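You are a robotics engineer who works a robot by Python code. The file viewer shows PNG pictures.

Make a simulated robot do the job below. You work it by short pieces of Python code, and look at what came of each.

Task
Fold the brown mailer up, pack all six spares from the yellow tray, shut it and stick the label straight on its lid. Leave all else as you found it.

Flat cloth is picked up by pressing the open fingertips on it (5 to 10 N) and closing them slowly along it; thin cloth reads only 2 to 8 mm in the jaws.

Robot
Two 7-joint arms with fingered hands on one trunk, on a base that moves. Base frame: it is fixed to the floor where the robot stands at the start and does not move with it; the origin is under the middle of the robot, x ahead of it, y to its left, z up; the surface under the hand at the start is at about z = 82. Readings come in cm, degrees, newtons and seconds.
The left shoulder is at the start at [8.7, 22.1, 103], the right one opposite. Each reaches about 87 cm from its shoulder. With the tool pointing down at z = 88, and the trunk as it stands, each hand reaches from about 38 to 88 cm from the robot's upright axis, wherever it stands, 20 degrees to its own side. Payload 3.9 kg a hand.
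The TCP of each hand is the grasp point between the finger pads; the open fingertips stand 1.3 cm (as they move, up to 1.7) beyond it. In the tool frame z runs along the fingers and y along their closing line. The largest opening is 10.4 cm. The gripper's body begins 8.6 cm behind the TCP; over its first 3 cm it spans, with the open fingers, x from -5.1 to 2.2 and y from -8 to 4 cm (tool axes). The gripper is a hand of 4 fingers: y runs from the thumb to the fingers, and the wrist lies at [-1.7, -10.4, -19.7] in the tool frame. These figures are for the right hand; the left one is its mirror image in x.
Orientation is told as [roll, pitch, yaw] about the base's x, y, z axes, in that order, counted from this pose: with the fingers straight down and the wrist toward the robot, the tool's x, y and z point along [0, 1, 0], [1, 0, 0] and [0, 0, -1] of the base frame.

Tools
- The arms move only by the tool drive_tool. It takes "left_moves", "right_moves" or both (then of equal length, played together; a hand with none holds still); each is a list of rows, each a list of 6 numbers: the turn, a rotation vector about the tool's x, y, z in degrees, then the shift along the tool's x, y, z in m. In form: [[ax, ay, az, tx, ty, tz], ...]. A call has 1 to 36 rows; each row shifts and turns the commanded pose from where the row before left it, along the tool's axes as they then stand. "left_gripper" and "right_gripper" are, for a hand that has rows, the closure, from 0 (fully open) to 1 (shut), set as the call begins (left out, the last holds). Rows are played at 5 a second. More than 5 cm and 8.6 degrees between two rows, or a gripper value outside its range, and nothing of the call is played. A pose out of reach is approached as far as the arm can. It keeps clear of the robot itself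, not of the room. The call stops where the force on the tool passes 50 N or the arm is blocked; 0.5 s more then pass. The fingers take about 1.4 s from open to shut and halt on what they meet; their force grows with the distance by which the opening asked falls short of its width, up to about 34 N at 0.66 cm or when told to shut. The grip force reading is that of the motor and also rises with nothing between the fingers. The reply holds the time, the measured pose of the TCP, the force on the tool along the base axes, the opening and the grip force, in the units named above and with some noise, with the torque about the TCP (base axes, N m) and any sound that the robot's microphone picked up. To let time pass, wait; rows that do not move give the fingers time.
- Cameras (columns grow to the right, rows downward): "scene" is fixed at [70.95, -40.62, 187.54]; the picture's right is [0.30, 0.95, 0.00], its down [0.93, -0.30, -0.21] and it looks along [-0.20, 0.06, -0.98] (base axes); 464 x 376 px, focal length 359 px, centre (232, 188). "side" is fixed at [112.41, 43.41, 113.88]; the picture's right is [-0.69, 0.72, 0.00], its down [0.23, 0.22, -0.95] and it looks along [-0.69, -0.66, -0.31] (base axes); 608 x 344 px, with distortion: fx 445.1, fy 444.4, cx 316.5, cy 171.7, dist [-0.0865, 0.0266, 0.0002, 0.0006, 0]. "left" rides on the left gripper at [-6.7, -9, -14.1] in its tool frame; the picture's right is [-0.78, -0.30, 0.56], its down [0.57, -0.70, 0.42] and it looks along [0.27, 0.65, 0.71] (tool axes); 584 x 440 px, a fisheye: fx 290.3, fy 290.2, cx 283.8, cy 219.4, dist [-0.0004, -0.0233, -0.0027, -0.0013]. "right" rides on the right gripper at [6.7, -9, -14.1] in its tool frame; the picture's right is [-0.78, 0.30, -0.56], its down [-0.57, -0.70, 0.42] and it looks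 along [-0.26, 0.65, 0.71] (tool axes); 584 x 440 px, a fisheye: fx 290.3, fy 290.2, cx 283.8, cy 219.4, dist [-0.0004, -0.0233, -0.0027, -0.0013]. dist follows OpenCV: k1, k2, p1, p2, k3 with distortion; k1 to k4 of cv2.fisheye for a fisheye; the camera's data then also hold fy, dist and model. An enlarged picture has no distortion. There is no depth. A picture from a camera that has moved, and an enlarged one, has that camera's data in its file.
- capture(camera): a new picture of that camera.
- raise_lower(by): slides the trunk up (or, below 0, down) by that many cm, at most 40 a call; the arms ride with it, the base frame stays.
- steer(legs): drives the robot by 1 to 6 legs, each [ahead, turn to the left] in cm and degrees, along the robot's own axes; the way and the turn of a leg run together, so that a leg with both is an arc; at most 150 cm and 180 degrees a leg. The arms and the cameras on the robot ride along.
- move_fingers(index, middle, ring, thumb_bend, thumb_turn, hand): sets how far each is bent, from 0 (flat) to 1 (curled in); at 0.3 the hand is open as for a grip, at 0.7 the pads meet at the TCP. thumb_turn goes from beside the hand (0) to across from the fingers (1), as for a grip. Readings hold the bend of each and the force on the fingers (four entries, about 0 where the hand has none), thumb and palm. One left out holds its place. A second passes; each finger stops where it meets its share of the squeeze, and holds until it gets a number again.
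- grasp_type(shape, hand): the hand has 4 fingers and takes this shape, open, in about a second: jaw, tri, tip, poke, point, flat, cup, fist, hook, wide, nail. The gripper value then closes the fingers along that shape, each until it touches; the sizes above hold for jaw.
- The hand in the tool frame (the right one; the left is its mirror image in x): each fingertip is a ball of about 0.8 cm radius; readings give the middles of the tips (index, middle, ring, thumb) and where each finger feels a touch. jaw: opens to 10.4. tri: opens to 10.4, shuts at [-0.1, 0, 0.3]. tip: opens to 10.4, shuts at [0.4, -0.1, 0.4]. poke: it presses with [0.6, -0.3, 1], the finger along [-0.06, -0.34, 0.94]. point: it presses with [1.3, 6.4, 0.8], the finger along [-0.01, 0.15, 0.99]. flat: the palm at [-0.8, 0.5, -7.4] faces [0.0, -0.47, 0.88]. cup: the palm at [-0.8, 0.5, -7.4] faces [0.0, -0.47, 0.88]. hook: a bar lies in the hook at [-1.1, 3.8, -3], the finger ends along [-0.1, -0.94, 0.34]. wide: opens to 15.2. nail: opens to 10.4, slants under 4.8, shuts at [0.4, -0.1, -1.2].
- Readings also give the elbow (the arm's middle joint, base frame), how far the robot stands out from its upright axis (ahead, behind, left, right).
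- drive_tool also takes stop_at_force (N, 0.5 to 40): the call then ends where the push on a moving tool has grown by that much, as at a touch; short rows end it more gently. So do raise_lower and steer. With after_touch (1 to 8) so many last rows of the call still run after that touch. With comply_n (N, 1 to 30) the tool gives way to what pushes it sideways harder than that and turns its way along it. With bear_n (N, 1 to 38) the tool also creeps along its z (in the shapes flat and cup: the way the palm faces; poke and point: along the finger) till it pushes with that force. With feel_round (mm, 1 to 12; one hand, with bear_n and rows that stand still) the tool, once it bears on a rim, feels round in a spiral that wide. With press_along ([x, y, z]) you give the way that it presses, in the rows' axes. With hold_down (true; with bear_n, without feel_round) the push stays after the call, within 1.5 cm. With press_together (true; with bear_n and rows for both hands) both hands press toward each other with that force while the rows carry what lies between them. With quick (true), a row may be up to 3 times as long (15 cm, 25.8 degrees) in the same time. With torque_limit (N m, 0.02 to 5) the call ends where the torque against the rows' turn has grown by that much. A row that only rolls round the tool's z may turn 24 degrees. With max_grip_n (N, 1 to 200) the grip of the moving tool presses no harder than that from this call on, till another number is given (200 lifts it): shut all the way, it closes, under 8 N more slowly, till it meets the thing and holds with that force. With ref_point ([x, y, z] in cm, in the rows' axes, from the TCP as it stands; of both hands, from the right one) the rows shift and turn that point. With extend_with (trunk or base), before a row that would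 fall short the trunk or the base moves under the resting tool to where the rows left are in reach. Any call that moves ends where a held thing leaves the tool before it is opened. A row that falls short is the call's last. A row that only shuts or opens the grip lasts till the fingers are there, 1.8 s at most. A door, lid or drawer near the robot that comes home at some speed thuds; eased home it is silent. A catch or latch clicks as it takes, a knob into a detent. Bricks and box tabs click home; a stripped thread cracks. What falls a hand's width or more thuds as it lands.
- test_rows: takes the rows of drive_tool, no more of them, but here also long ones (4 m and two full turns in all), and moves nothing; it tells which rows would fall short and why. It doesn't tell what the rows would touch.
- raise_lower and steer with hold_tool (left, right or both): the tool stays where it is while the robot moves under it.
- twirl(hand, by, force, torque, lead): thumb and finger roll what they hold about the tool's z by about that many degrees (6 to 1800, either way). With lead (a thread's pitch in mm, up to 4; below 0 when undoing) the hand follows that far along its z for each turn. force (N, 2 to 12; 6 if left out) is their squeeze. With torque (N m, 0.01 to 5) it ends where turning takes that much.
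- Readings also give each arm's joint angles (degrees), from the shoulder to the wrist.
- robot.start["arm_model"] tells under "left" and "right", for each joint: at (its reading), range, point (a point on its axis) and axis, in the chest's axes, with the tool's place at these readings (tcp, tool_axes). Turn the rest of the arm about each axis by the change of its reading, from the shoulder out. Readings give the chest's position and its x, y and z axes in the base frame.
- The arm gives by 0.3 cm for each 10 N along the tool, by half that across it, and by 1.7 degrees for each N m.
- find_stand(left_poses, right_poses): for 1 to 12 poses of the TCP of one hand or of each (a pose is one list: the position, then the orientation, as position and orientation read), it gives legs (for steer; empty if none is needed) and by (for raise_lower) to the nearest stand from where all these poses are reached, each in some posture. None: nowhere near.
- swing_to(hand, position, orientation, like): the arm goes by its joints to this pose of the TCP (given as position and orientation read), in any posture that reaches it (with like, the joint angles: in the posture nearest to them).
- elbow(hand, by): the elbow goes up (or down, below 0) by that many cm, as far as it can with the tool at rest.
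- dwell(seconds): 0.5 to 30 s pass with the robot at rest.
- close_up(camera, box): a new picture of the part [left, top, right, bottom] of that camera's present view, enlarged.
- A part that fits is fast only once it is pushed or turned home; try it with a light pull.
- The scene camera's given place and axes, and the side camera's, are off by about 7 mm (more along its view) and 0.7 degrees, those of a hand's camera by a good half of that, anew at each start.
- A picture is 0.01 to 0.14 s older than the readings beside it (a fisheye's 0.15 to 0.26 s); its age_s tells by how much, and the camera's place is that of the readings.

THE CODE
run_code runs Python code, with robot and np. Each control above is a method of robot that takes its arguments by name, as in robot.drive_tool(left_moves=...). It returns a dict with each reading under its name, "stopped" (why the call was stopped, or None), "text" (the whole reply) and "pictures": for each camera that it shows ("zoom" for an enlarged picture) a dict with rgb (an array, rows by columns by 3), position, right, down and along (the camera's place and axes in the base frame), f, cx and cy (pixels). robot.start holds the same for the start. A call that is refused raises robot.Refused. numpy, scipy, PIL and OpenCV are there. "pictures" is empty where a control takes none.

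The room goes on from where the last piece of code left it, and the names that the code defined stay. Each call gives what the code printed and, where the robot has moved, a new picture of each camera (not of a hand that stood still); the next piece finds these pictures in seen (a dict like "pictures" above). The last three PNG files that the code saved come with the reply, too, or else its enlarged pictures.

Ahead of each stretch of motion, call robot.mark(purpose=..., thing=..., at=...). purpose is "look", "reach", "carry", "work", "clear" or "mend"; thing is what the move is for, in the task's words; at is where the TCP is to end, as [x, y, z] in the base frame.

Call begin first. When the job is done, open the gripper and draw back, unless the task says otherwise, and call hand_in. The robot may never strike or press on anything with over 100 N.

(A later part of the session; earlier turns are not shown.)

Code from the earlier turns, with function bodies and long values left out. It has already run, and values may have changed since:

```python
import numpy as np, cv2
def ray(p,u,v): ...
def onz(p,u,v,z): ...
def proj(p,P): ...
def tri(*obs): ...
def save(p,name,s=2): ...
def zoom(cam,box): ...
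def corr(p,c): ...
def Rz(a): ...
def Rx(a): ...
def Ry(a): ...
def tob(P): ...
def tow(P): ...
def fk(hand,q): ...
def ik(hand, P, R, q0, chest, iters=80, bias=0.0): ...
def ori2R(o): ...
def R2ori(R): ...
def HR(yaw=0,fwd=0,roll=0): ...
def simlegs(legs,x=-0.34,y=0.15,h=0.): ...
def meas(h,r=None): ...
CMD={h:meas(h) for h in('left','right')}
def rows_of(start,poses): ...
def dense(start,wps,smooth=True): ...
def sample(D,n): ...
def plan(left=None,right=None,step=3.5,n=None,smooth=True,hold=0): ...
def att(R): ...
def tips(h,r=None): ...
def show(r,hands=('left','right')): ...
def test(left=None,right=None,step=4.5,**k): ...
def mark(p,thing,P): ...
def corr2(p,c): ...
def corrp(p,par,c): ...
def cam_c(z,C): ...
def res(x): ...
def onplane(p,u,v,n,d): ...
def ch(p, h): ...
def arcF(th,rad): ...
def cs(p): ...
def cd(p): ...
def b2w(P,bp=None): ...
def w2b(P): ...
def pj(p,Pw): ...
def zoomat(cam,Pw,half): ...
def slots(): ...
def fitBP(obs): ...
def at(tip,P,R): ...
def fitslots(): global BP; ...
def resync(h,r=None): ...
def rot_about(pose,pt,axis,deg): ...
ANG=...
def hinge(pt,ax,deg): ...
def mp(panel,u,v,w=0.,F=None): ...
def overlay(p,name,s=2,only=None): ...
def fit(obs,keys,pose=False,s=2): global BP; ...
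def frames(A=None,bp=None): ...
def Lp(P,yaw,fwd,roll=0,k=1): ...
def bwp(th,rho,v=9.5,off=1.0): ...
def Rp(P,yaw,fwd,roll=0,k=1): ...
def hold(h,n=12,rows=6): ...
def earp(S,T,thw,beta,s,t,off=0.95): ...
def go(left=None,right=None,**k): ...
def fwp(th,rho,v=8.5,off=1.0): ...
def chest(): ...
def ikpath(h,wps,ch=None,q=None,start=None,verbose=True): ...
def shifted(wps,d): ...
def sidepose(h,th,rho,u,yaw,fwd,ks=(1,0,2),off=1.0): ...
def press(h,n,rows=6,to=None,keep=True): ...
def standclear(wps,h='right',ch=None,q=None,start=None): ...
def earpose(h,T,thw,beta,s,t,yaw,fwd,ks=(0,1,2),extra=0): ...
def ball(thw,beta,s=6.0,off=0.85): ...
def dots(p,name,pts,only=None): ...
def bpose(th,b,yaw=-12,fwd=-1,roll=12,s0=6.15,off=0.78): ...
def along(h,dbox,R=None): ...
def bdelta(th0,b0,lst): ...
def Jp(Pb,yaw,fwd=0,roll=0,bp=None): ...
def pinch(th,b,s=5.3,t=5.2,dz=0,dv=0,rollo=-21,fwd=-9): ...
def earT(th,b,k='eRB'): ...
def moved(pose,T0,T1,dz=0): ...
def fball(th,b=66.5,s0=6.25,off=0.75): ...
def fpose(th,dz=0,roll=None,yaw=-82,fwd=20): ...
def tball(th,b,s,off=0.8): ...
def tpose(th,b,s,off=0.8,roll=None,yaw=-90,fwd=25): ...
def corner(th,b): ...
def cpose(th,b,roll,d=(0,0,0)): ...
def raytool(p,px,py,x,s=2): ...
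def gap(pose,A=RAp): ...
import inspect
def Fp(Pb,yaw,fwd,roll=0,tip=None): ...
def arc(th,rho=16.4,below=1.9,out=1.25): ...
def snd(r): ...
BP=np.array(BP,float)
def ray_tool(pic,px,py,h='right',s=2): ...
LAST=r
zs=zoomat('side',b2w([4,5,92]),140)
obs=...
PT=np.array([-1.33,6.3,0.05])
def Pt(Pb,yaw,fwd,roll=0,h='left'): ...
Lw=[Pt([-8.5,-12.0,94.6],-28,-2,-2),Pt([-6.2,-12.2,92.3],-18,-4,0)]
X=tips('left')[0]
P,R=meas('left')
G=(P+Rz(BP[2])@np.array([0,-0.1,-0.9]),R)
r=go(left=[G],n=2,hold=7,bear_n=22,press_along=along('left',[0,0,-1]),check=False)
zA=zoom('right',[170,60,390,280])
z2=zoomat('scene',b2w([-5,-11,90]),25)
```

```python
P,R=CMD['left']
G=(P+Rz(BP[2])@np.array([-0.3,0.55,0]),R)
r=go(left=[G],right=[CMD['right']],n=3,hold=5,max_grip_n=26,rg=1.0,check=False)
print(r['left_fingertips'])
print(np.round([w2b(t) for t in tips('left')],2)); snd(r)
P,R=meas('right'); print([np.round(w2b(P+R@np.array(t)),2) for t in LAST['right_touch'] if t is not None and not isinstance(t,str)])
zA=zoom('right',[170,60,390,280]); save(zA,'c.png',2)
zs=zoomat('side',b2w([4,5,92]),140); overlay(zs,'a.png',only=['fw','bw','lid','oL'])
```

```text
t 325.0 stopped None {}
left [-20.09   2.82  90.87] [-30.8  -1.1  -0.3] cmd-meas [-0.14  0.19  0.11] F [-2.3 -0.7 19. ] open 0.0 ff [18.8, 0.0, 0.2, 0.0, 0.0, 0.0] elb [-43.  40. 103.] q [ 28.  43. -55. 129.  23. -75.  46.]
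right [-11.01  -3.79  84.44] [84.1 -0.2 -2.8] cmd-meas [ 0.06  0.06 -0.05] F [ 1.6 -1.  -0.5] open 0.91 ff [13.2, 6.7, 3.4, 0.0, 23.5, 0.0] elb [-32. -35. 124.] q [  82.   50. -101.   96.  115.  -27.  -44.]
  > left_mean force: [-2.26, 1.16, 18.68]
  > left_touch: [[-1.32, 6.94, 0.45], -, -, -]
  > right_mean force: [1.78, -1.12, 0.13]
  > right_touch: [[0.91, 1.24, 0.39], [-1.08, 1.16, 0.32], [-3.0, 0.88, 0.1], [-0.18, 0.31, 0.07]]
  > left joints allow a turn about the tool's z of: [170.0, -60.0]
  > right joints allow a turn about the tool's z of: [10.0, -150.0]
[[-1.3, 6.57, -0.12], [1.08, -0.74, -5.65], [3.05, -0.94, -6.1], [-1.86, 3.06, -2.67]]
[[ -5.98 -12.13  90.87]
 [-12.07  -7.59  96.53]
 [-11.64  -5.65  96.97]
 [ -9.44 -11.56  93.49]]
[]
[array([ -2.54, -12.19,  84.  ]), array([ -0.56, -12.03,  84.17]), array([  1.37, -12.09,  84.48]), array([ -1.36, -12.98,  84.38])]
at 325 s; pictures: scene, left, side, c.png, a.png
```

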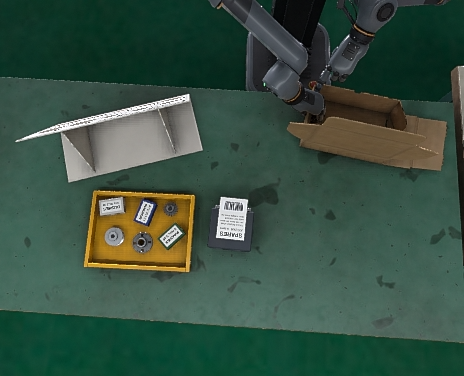

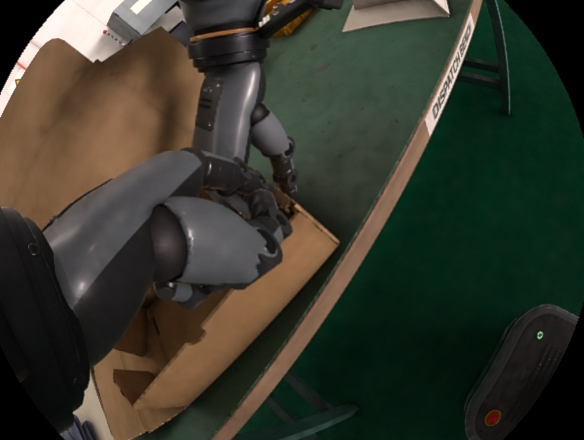

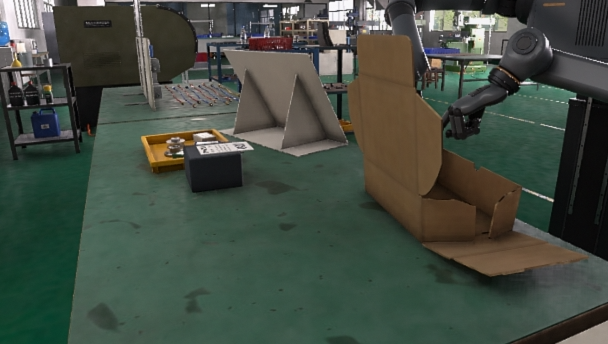

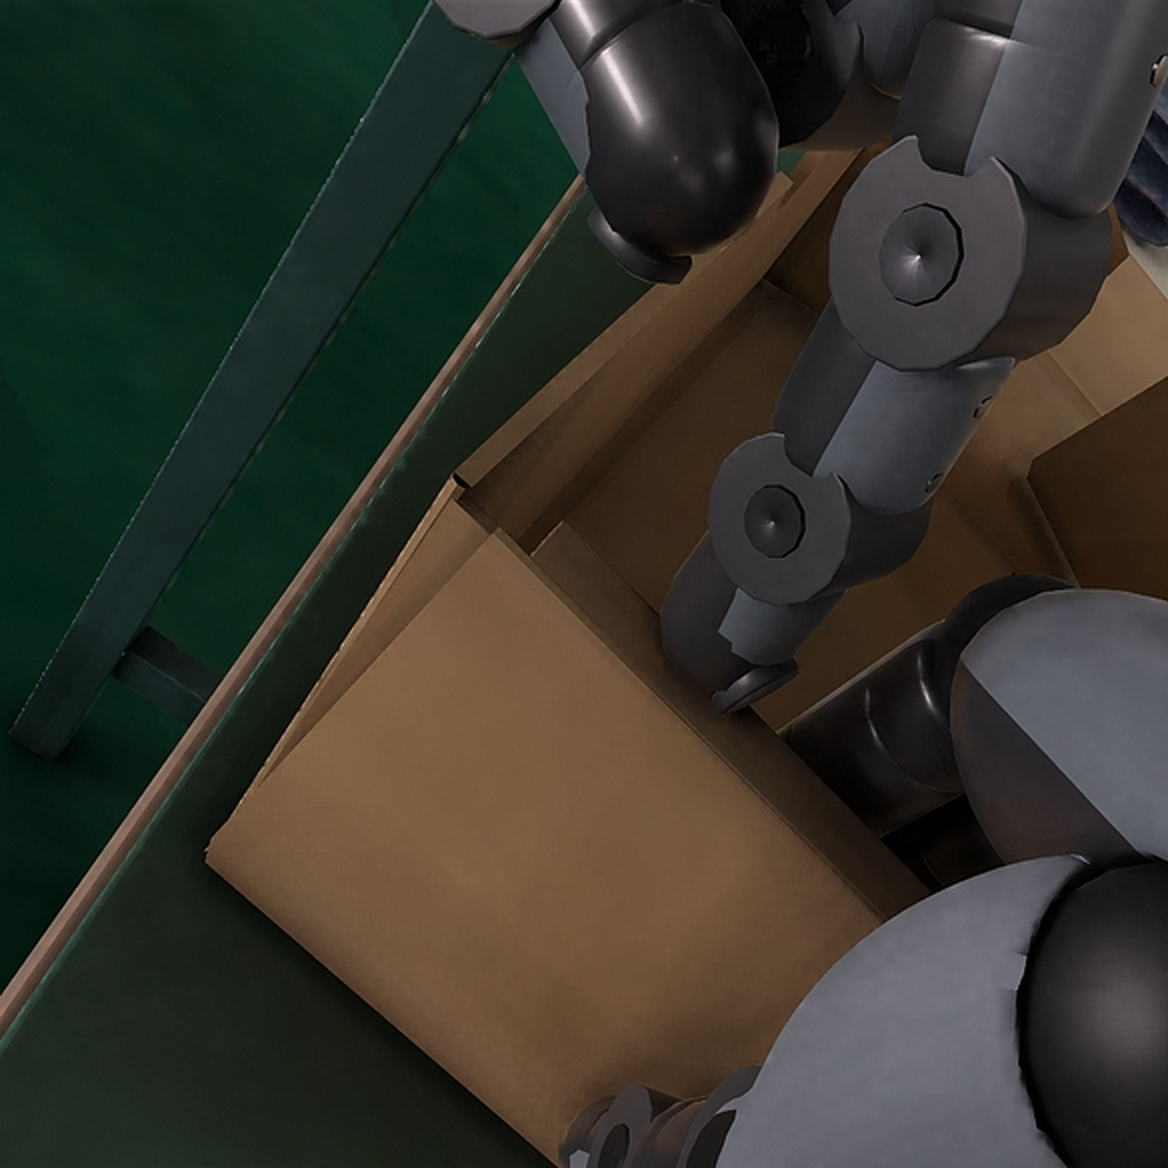

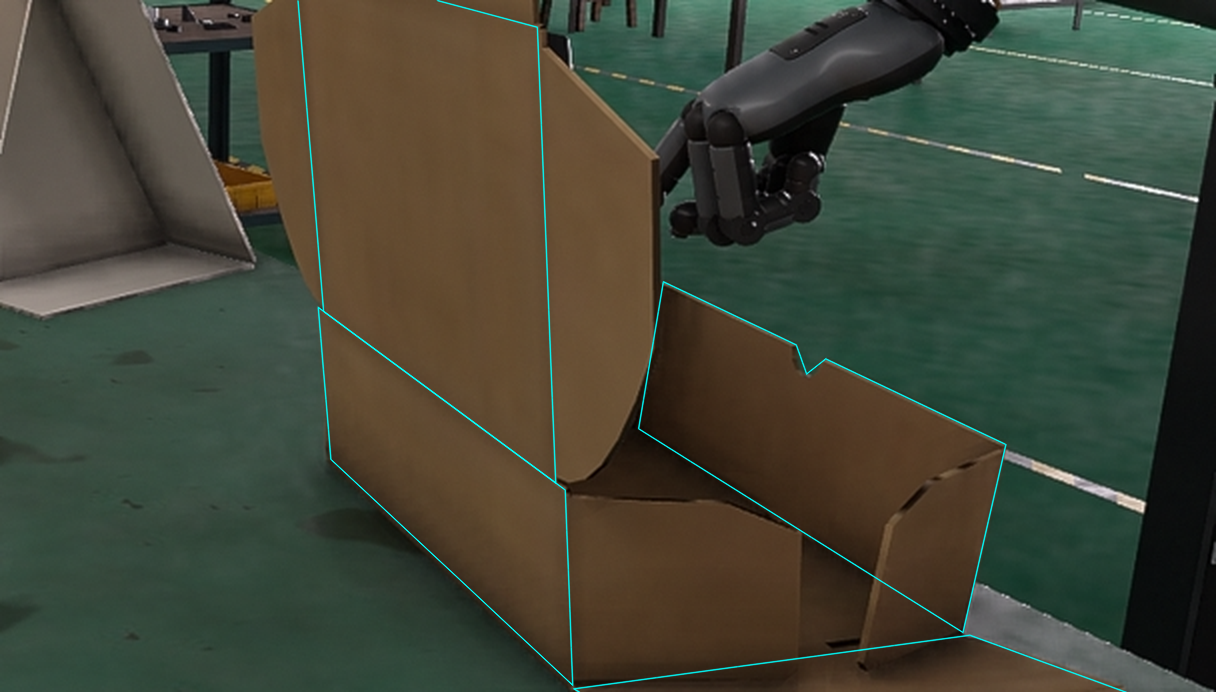

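```python
zl=zoom('left',[270,180,330,240]); save(zl,'a.png',2); print(zl['f'],zl['rgb'].shape,w2b(tob(zl['position'])))
zr=zoom('right',[250,130,320,200]); save(zr,'c.png',2); print(zr['f'],w2b(tob(zr['position'])))
zs=zoomat('side',b2w([-6,-12,86]),35); save(zs,'b.png',2)
```

```text
2178.6 (584, 584, 3) [-22.29 -12.48 105.26]
2178.6 [ -7.82 -23.01  98.34]
at 325 s; pictures: a.png, c.png, b.png
```

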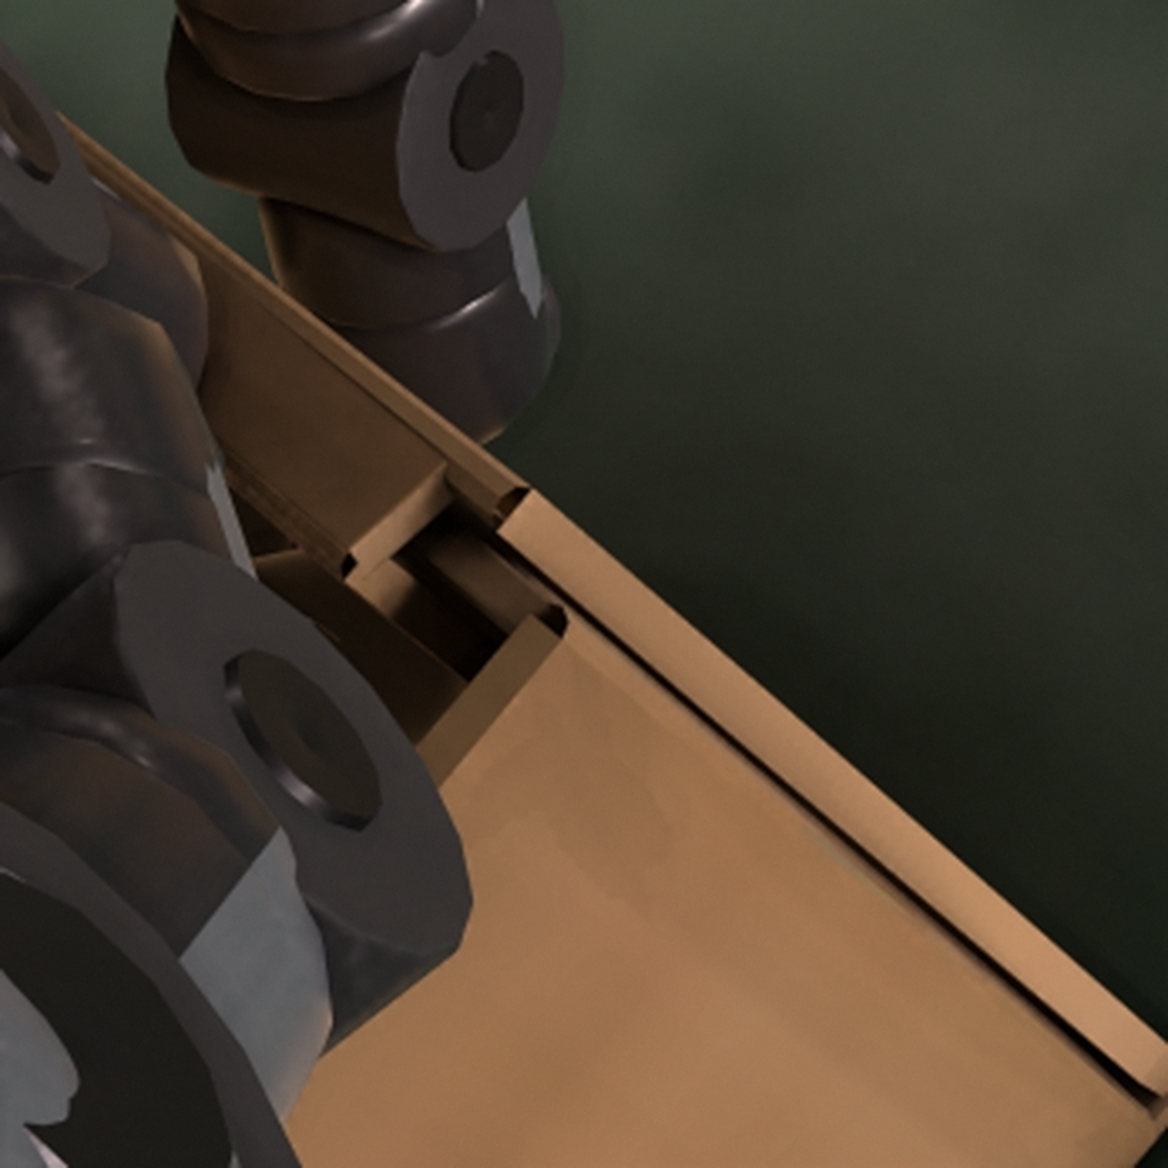

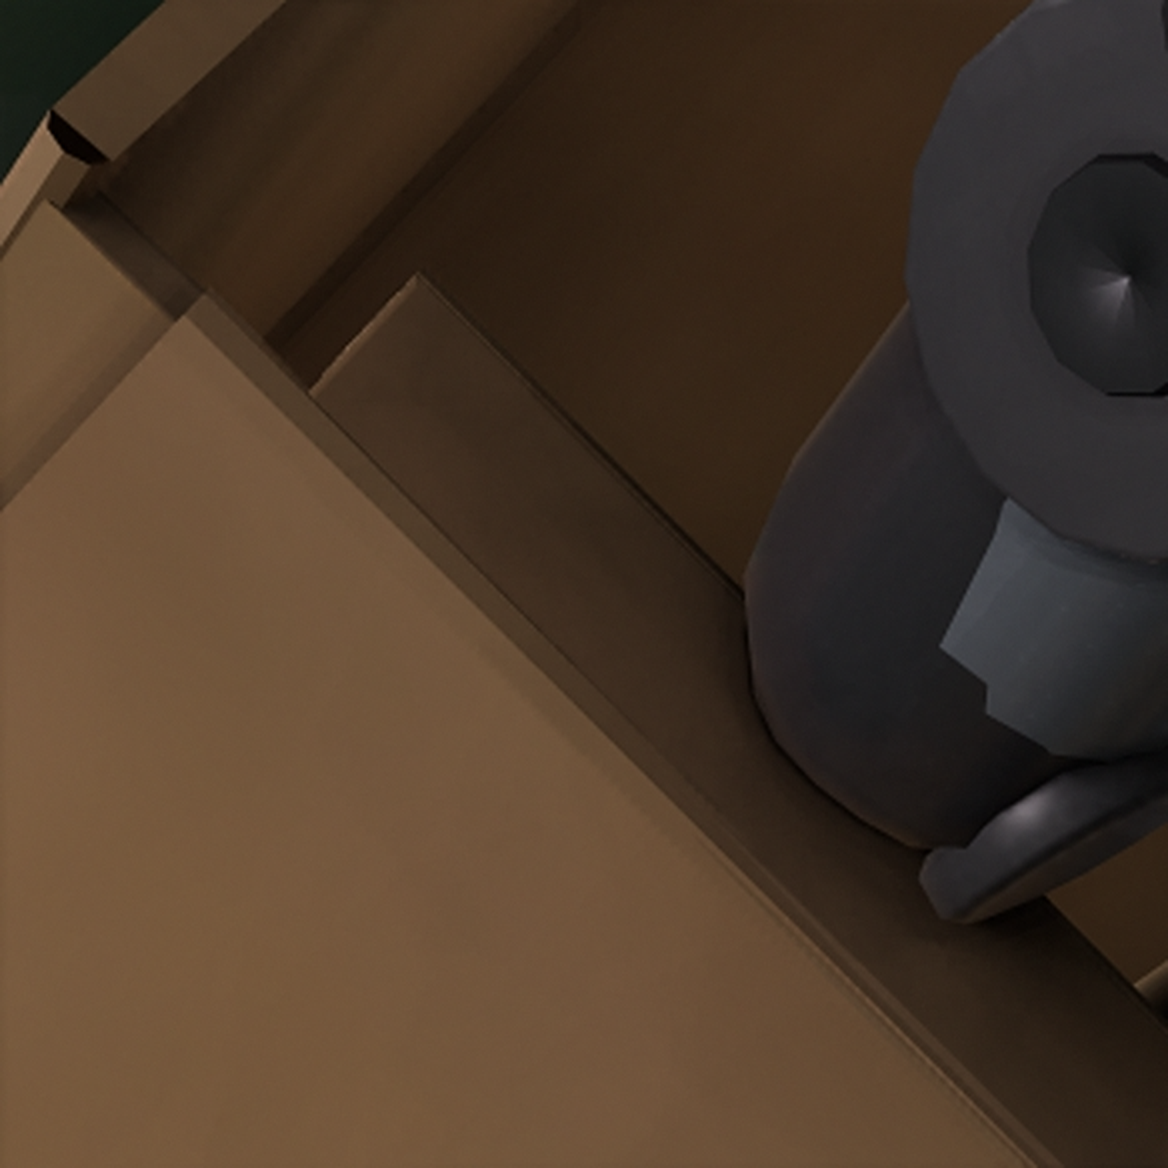

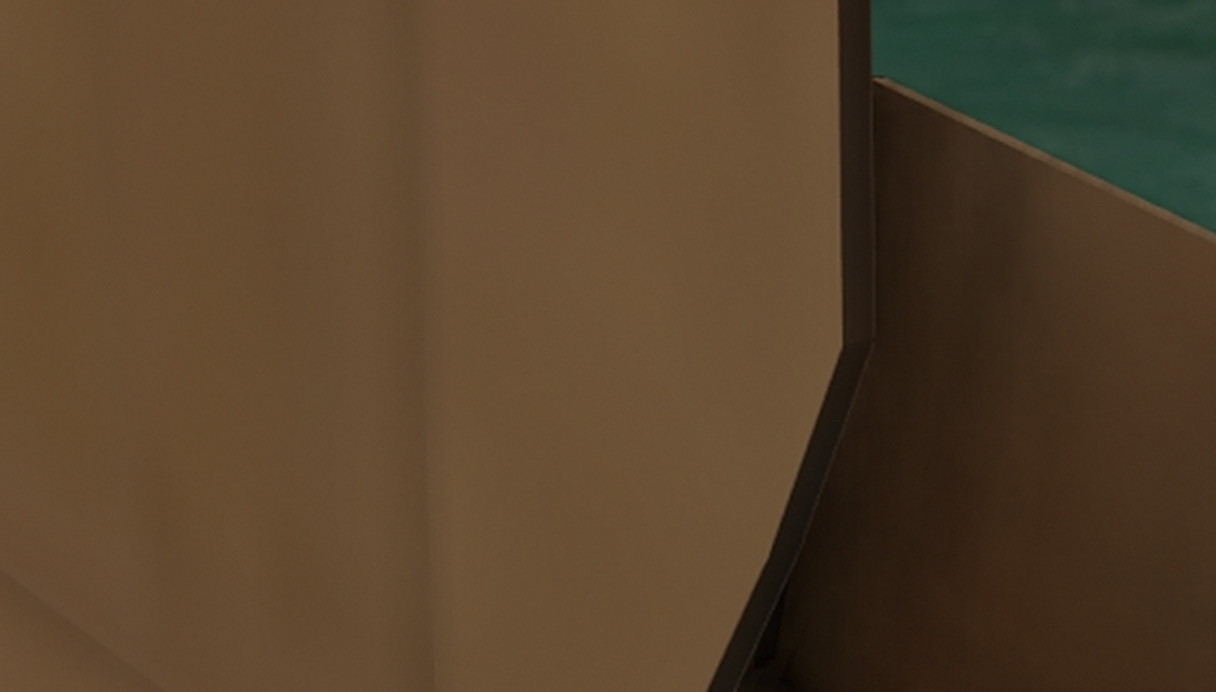

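```python
r=go(right=[CMD['right']],n=2,max_grip_n=8,rg=1.0,check=False,quiet=True); snd(r)
CMD['left']=meas('left')
r=go(left=[CMD['left']],n=8,bear_n=34,press_along=along('left',[0,0,-1]),check=False)
print(r['left_fingertips'],r['right_finger forces'],r['right_touch'])
print(np.round([w2b(t) for t in tips('left')],2)); snd(r)
zl=zoom('left',[270,180,330,240]); save(zl,'a.png',2)
zs=zoomat('side',b2w([4,5,92]),140); overlay(zs,'b.png',only=['fw','bw','lid','oL'])
```

```text
[]
t 327.7 stopped None {'heard': 'click, click'}
left [-19.98   2.73  90.56] [-30.7   1.4  -0.7] cmd-meas [0. 0. 0.] F [-0.8  0.6 31.9] open 9.6 ff [32.4, 0.0, 0.0, 0.1, 0.0, 0.0] elb [-44.  40. 103.] q [ 27.  44. -56. 129.  20. -72.  47.]
  > left_mean force: [-1.32, 1.28, 29.57]
  > left_touch: [[-1.28, 7.01, 0.36], -, -, -]
  > right_mean force: [2.99, -0.87, 0.19]
  > right_touch: [[0.87, 1.35, 0.38], [-1.07, 1.05, 0.45], [-3.01, 0.91, 0.07], [-0.09, 0.24, 0.15]]
  > left joints allow a turn about the tool's z of: [160.0, -60.0]
  > heard: click, click
[[-1.31, 6.44, -0.04], [1.08, -0.74, -5.65], [3.05, -0.94, -6.1], [-1.86, 3.06, -2.67]] [4.3, 2.2, 1.5, 0.1, 7.1, 0.0] [[0.87, 1.35, 0.38], [-1.07, 1.05, 0.45], [-3.01, 0.91, 0.07], [-0.09, 0.24, 0.15]]
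[[ -5.98 -12.15  90.77]
 [-12.16  -7.54  96.18]
 [-11.75  -5.59  96.6 ]
 [ -9.41 -11.57  93.33]]
['heard: click, click']
at 328 s; pictures: scene, left, side, a.png, b.png
```

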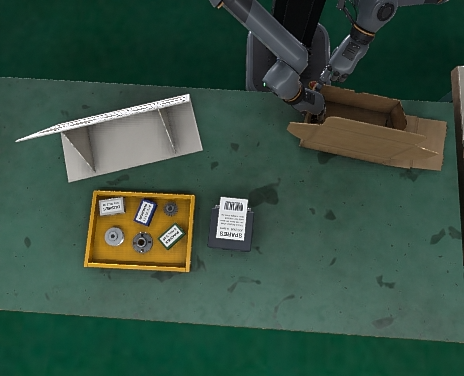

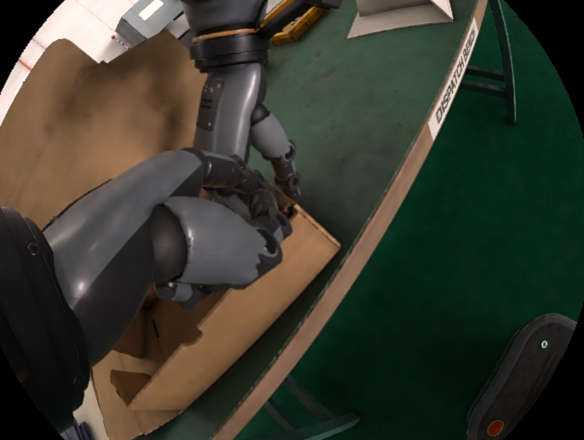

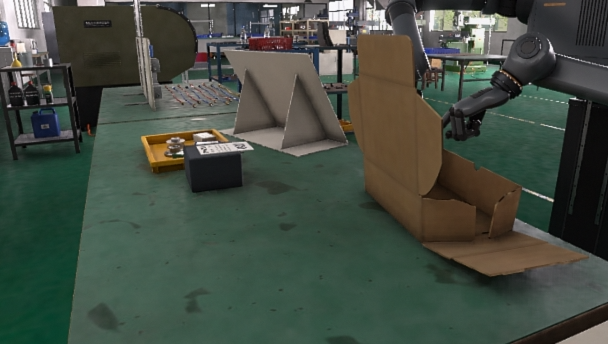

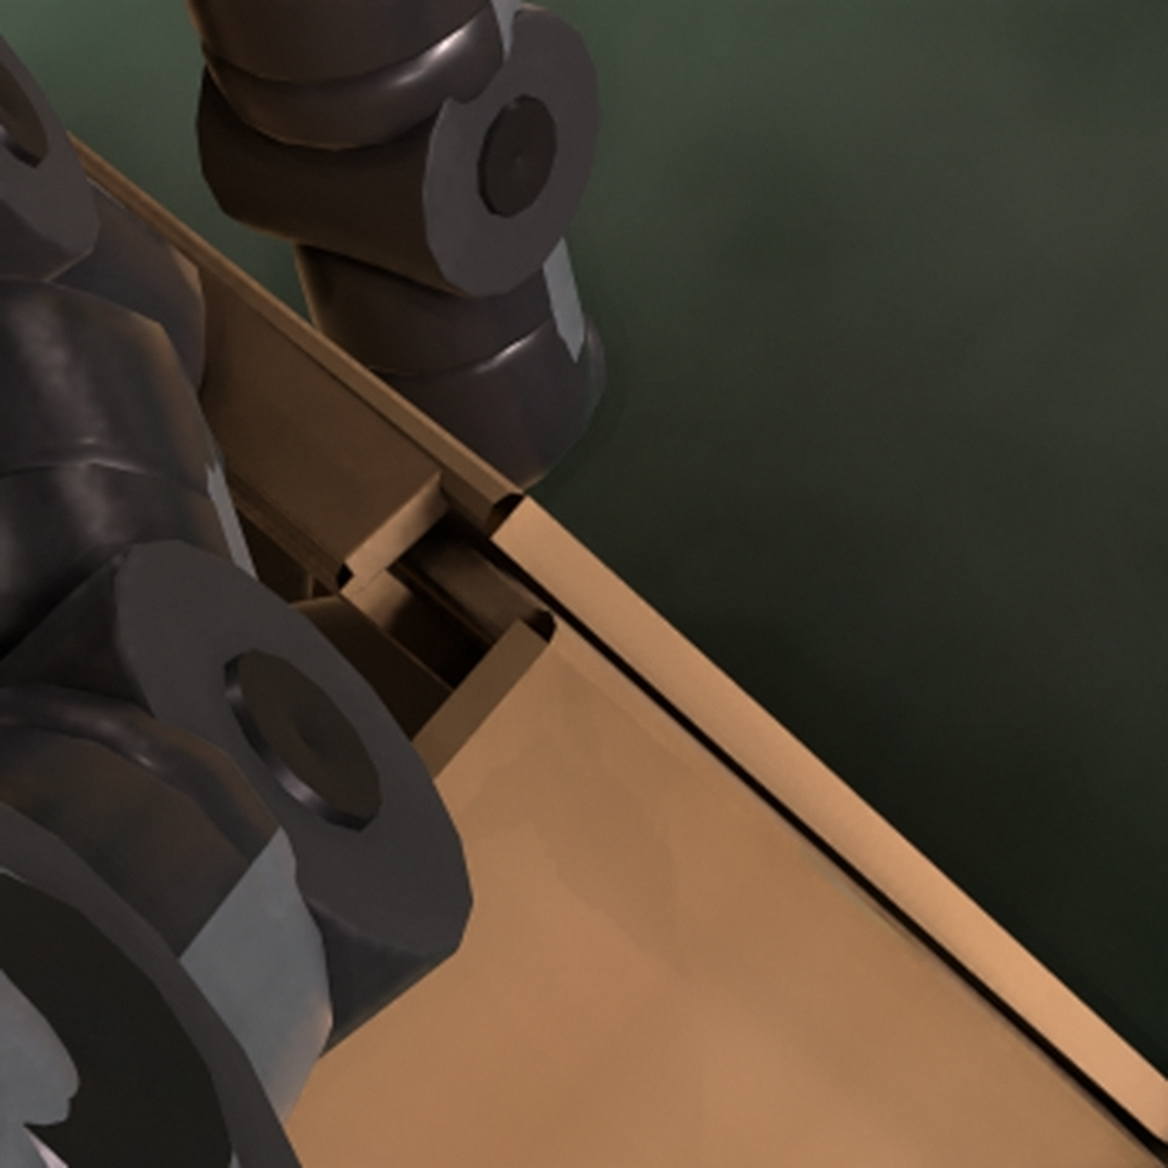

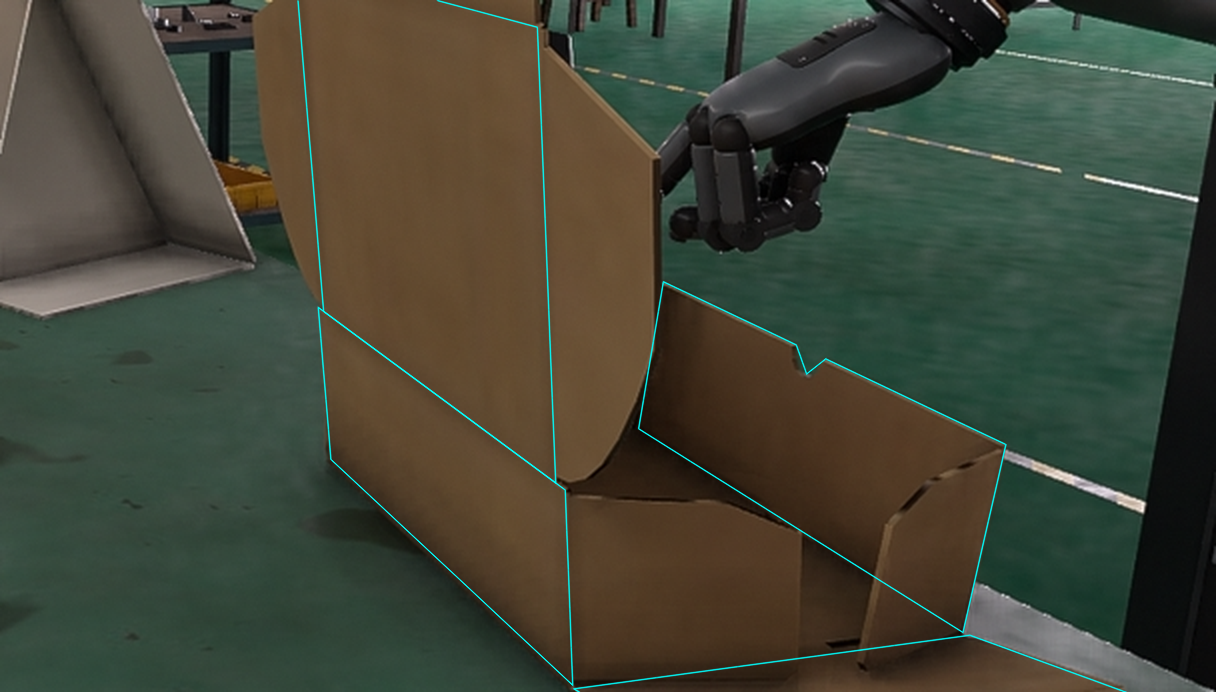

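```python
ANG.update(rR=90,iR=90,eRF=90,eRB=90)
def earpt(k,beta,s,z,off=0.95):
    "box point beside the outer face of ear k at angle beta, s along it, at height z"
    F=frames(dict(ANG,**{k:beta})); T=1 if k[2]=='B' else -1
    f=lambda h: w2b(mp(k,T*(8.48+h),12.57+s,-off,F))
    a,b=f(4),f(8); return a+(b-a)*(z-a[2])/(b[2]-a[2])
for k in('eLF','eLB'):
    print(k,[np.round(earpt(k,b,5.2,88.7),1).tolist() for b in(55,64,90,120,150,172)], np.round(w2b(mp(k,(1 if k[2]=='B' else -1)*15.8,18.03)),2))
resync('left'); print(w2b(CMD['left'][0]+CMD['left'][1]@PT))
yw=-25
def stroke(k,pt):
    return [Pt(earpt(k,52,5.2,92.3),yw,pt),Pt(earpt(k,53,5.2,88.8),yw,pt)]+[Pt(earpt(k,b,5.2,88.7),yw,pt) for b in(75,100,125,150,173)]
def back(k,pt):
    return [Pt(earpt(k,b,5.2,z),yw,pt) for b,z in((150,88.7),(125,88.7),(100,88.9),(80,90.2))]
W1=[Pt([-6.0,-12.0,93.5],-18,-4),Pt([-6,2,95],-22,-10)]+stroke('eLF',-14)
W2=back('eLF',-14)+[Pt([-1.5,15.8,92.3],yw,-11)]+stroke('eLB',-8)
test(left=W1); q,_=ikpath('left',W1); ikpath('left',W2,q=q,start=W1[-1])
```

```text
eLF [[-5.3, 16.3, 88.7], [-4.8, 15.7, 88.7], [-3.8, 13.5, 88.7], [-4.1, 10.8, 88.7], [-5.6, 8.5, 88.7], [-7.4, 7.6, 88.7]] [-4.21 14.89 89.88]
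eLB [[5.5, 16.3, 88.7], [4.9, 15.7, 88.7], [4.0, 13.5, 88.7], [4.2, 10.8, 88.7], [5.8, 8.5, 88.7], [7.6, 7.6, 88.7]] [ 4.45 14.99 89.98]
[ -6.08 -12.13  89.36]
every row is in reach
left fingertips at the last pose, as now bent (base frame): [[39.7, 16.8, 87.6], [38.6, 22.6, 94.9], [40.1, 23.8, 95.4], [37.7, 18.6, 91.0]]
   [ 34.  45. -48. 130.  37. -83.  42.] 0.0 [-42.  41. 106.]
   [ 28.  59. -34. 129.  55. -78.  27.] 0.0 [-45.  46. 110.]
   [ 23.  68. -25. 120.  69. -73.   9.] 0.0 [-48.  49. 113.]
   [ 22.  67. -27. 111.  70. -70.  -1.] 0.0 [-48.  49. 112.]
   [ 25.  61. -33. 116.  61. -72.  10.] 0.0 [-47.  47. 110.]
   [ 25.  65. -29. 111.  68. -72.   2.] 0.0 [-47.  48. 112.]
   [ 40.  54. -33.  88.  69. -70.  -8.] 0.0 [-40.  44. 111.]
   [ 35.  53. -35.  95.  63. -66.  -2.] 0.0 [-42.  44. 109.]
at 328 s; pictures: scene, side
```

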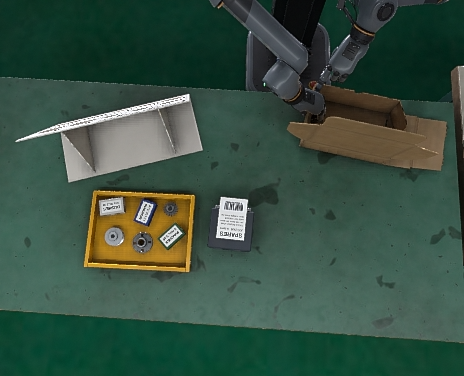

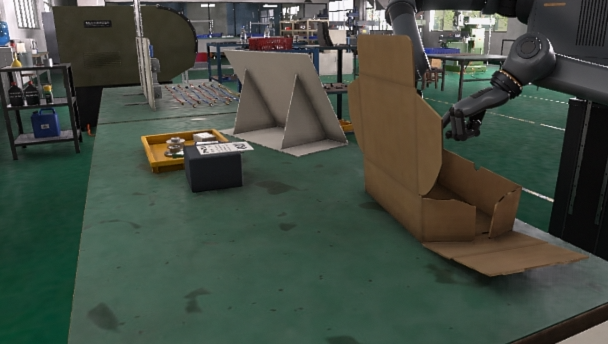

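```python
W1=[Pt([-6.1,-12.0,93.2],-18,-4),Pt([-6,1,94.5],-22,-10),Pt([-5.6,13.5,93.3],yw,-14),Pt(earpt('eLF',51,5.2,91.6),yw,-14)]
mark('reach','left front ear of the mailer',W1[-1][0])
r=go(left=W1,right=[CMD['right']],step=3.2,max_grip_n=18,rg=1.0)
CMD['left']=meas('left'); print(np.round([w2b(t) for t in tips('left')],2))
zs=zoomat('side',b2w([0,12,88]),90); dots(zs,'a.png',[tips('left')[0]],only=['fw','bw','eLF','eLB','oL'])
z2=zoomat('scene',b2w([0,4,88]),75); overlay(z2,'b.png')
```

```text
t 330.4 stopped None {}
left [-13.12  31.87  92.25] [-37.1 -15.5  -0.2] cmd-meas [ 0.35 -0.76  0.92] F [-0.5 -0.4  0. ] open 0.0 ff [0.0, 0.0, 0.1, 0.0, 0.0, 0.0] elb [-48.  49. 112.] q [ 21.  69. -25. 112.  72. -72.  -0.]
right [-10.82  -3.75  84.52] [84.1 -0.2 -2.8] cmd-meas [-0.12  0.02 -0.13] F [ 0.1  0.3 -0.4] open 0.83 ff [9.5, 5.4, 2.1, 0.0, 16.7, 0.0] elb [-32. -35. 123.] q [  82.   50. -101.   96.  115.  -27.  -44.]
  > right_touch: [[0.86, 1.38, 0.38], [-1.04, 1.13, 0.4], [-2.99, 0.89, 0.14], [-0.16, 0.32, 0.25]]
  > left joints allow a turn about the tool's z of: [170.0, -160.0]
  > right joints allow a turn about the tool's z of: [10.0, -150.0]
[[ -6.38  17.33  90.5 ]
 [-10.16  21.7   97.89]
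 [ -9.4   23.52  98.37]
 [ -8.78  17.82  94.01]]
at 330 s; pictures: scene, left, side, a.png, b.png
```

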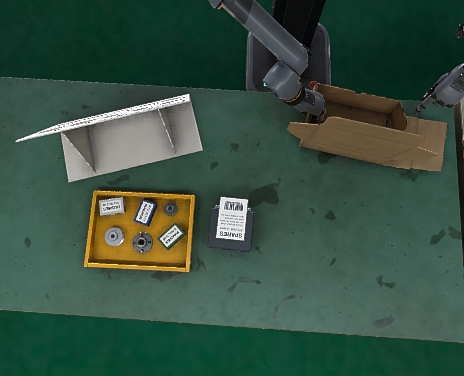

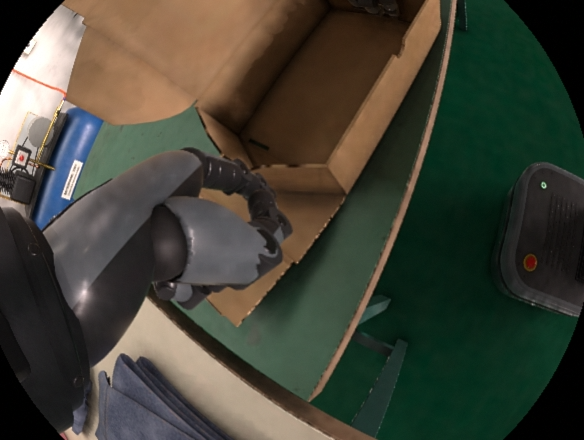

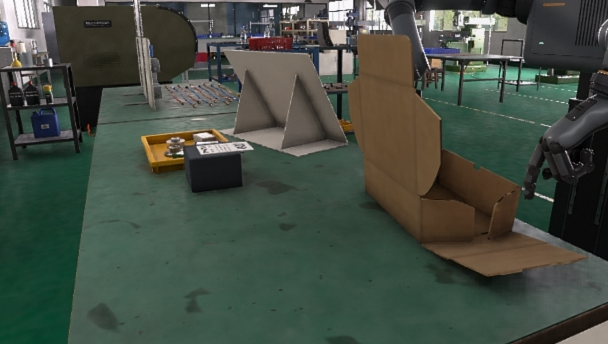

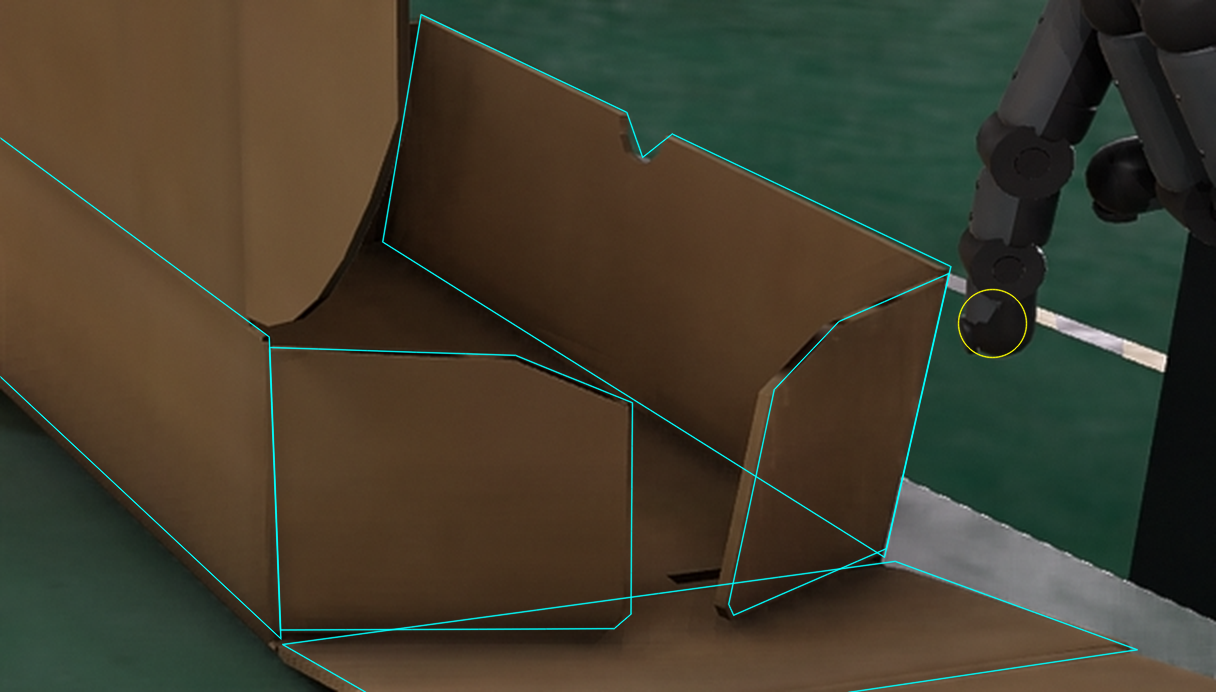

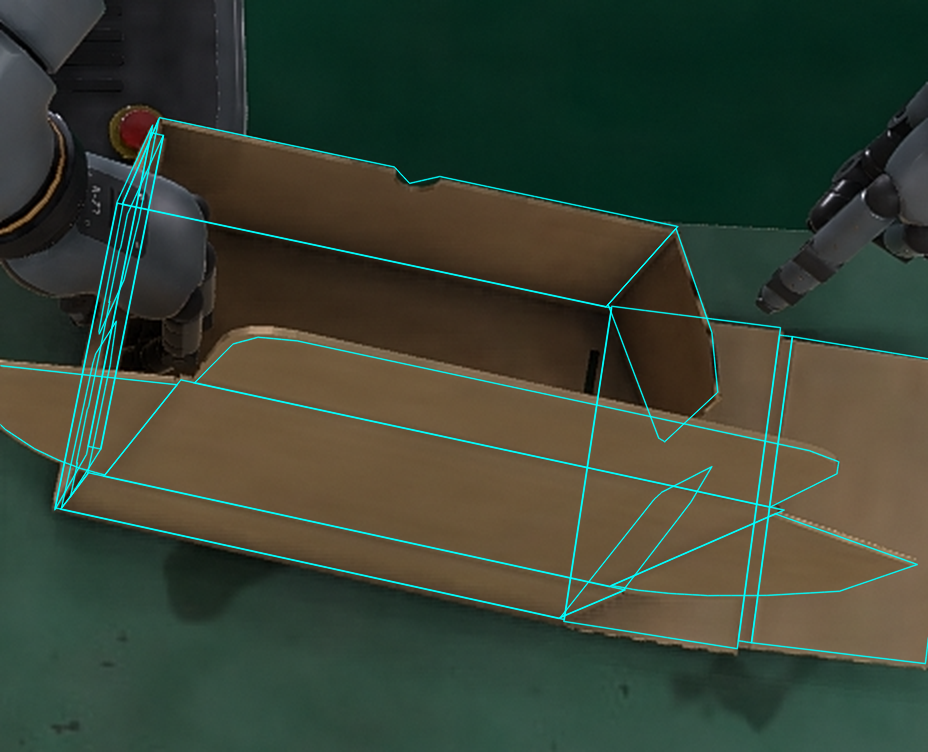

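```python
k='eLF'
W=[Pt(earpt(k,56,5.2,88.9),yw,-14)]+[Pt(earpt(k,b,5.2,88.6),yw,-14) for b in(78,100,125,150,173)]
mark('work','left front ear of the mailer',W[-1][0])
r=go(left=W,step=1.5,hold=1)
print(np.round([w2b(t) for t in tips('left')],2))
ANG[k]=173
zs=zoomat('side',b2w([0,12,88]),90); dots(zs,'a.png',[tips('left')[0]],only=['fw','bw','eLF','eLB','oL'])
z2=zoomat('scene',b2w([-5,8,88]),40); save(z2,'b.png')
```

```text
t 332.9 stopped None {}
left [-16.38  22.28  89.97] [-37.7 -14.1  -0.1] cmd-meas [0.07 0.34 0.2 ] F [0.1 0.  0.8] open 0.0 ff [0.7, 0.1, 0.0, 0.1, 0.0, 0.0] elb [-48.  48. 110.] q [ 21.  63. -33. 123.  58. -72.  14.]
  > left_touch: [[-1.78, 5.93, 0.14], -, -, -]
  > right_touch: [[0.93, 1.28, 0.36], [-1.12, 1.02, 0.43], [-2.99, 1.04, 0.11], [-0.04, 0.18, 0.16]]
  > left joints allow a turn about the tool's z of: [190.0, -140.0]
[[ -7.37   7.1   88.41]
 [-11.38  11.67  95.63]
 [-10.62  13.49  96.11]
 [ -9.95   7.74  91.82]]
at 333 s; pictures: scene, left, side, a.png, b.png
```

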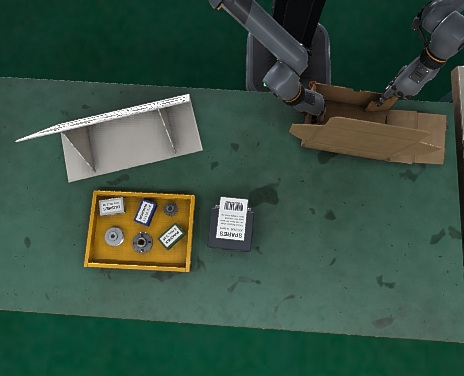

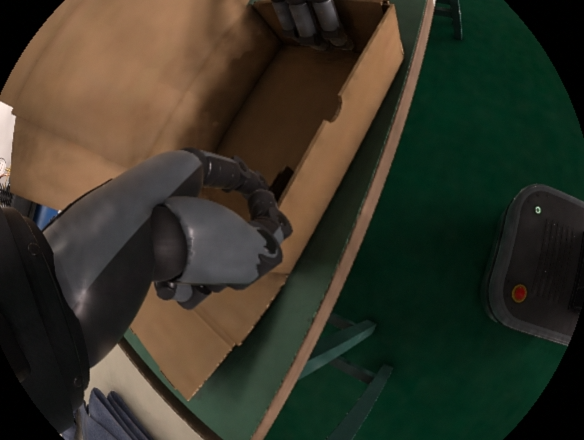

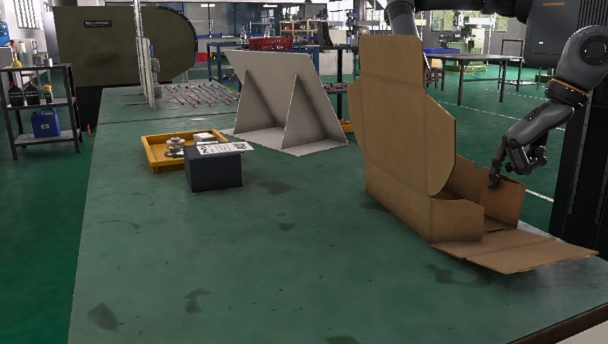

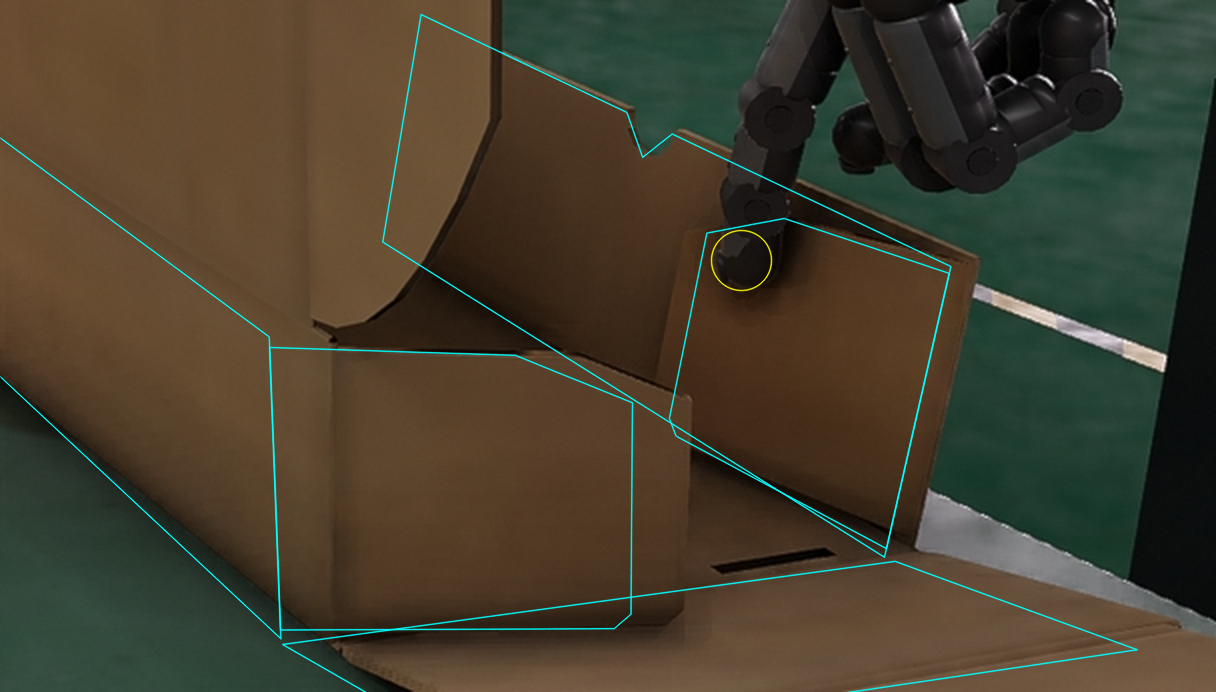

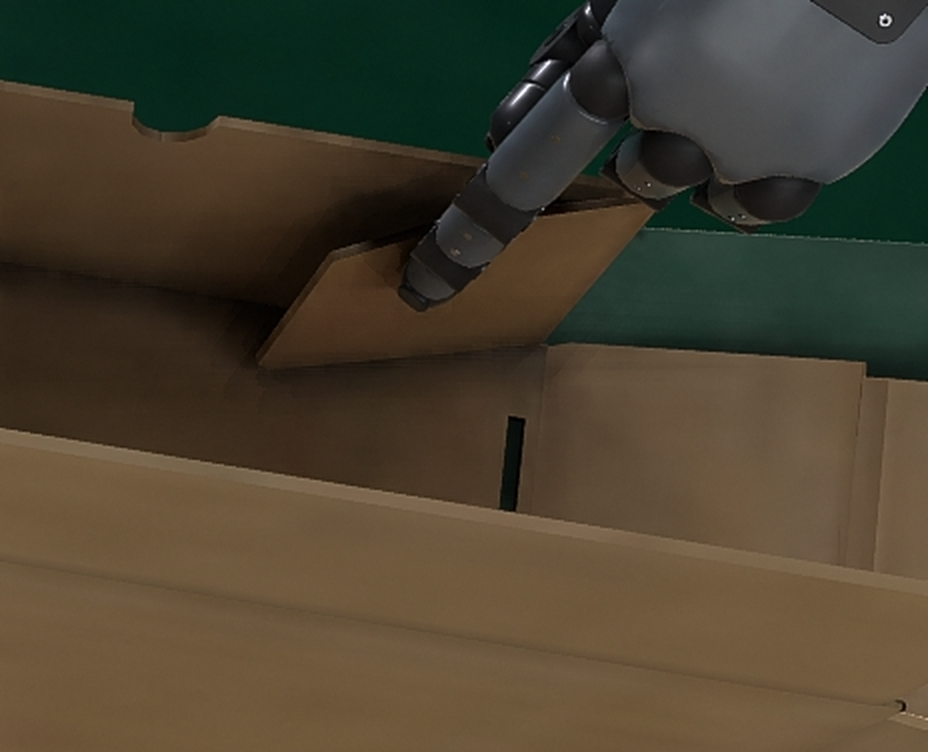

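```python
z3=zoomat('scene',b2w([0,4,88]),75); save(z3,'c.png')
obs=[(zs,979,259,'fw',-16.33,12.57),(zs,916,549,'fw',-8.48,12.57),(zs,691,398,'eLB',14.55,20.57),(zs,686,232,'eLF',-14.55,20.57),(zs,1180,625,'oL',-8.58,20.9),(zs,335,345,'bw',16.2,12.57),
(z2,333,252,'eLF',-14.55,20.57),(z2,258,361,'eLF',-9.1,20.57),(z2,865,362,'oL',-8.58,20.9),(z2,218,120,'fw',-16.33,1.1),(z2,134,105,'fw',-16.33,-1.1),(z2,901,704,'lid',32.95,11.84)]
fit(obs,['fw','bw','eLB','eLF'],pose=True)
overlay(z3,'b.png'); dots(zs,'a.png',[tips('left')[0]],only=['fw','bw','eLF','eLB','oL'])
print(w2b(tips('left')[0]))
```

```text
{'fw': 86.3, 'bw': 83.9, 'eLB': 63.7, 'eLF': 162.9} [-7.36  8.99 -9.98] res [-0.1  -0.1  -0.   -0.14 -0.    0.    0.04 -0.02  0.07  0.18 -0.11 -0.01  0.03  0.15 -0.02 -0.12 -0.12  0.05  0.04 -0.09  0.   -0.07  0.15 -0.01]
[-6.3   7.43 88.41]
at 333 s; pictures: c.png, b.png, a.png
```

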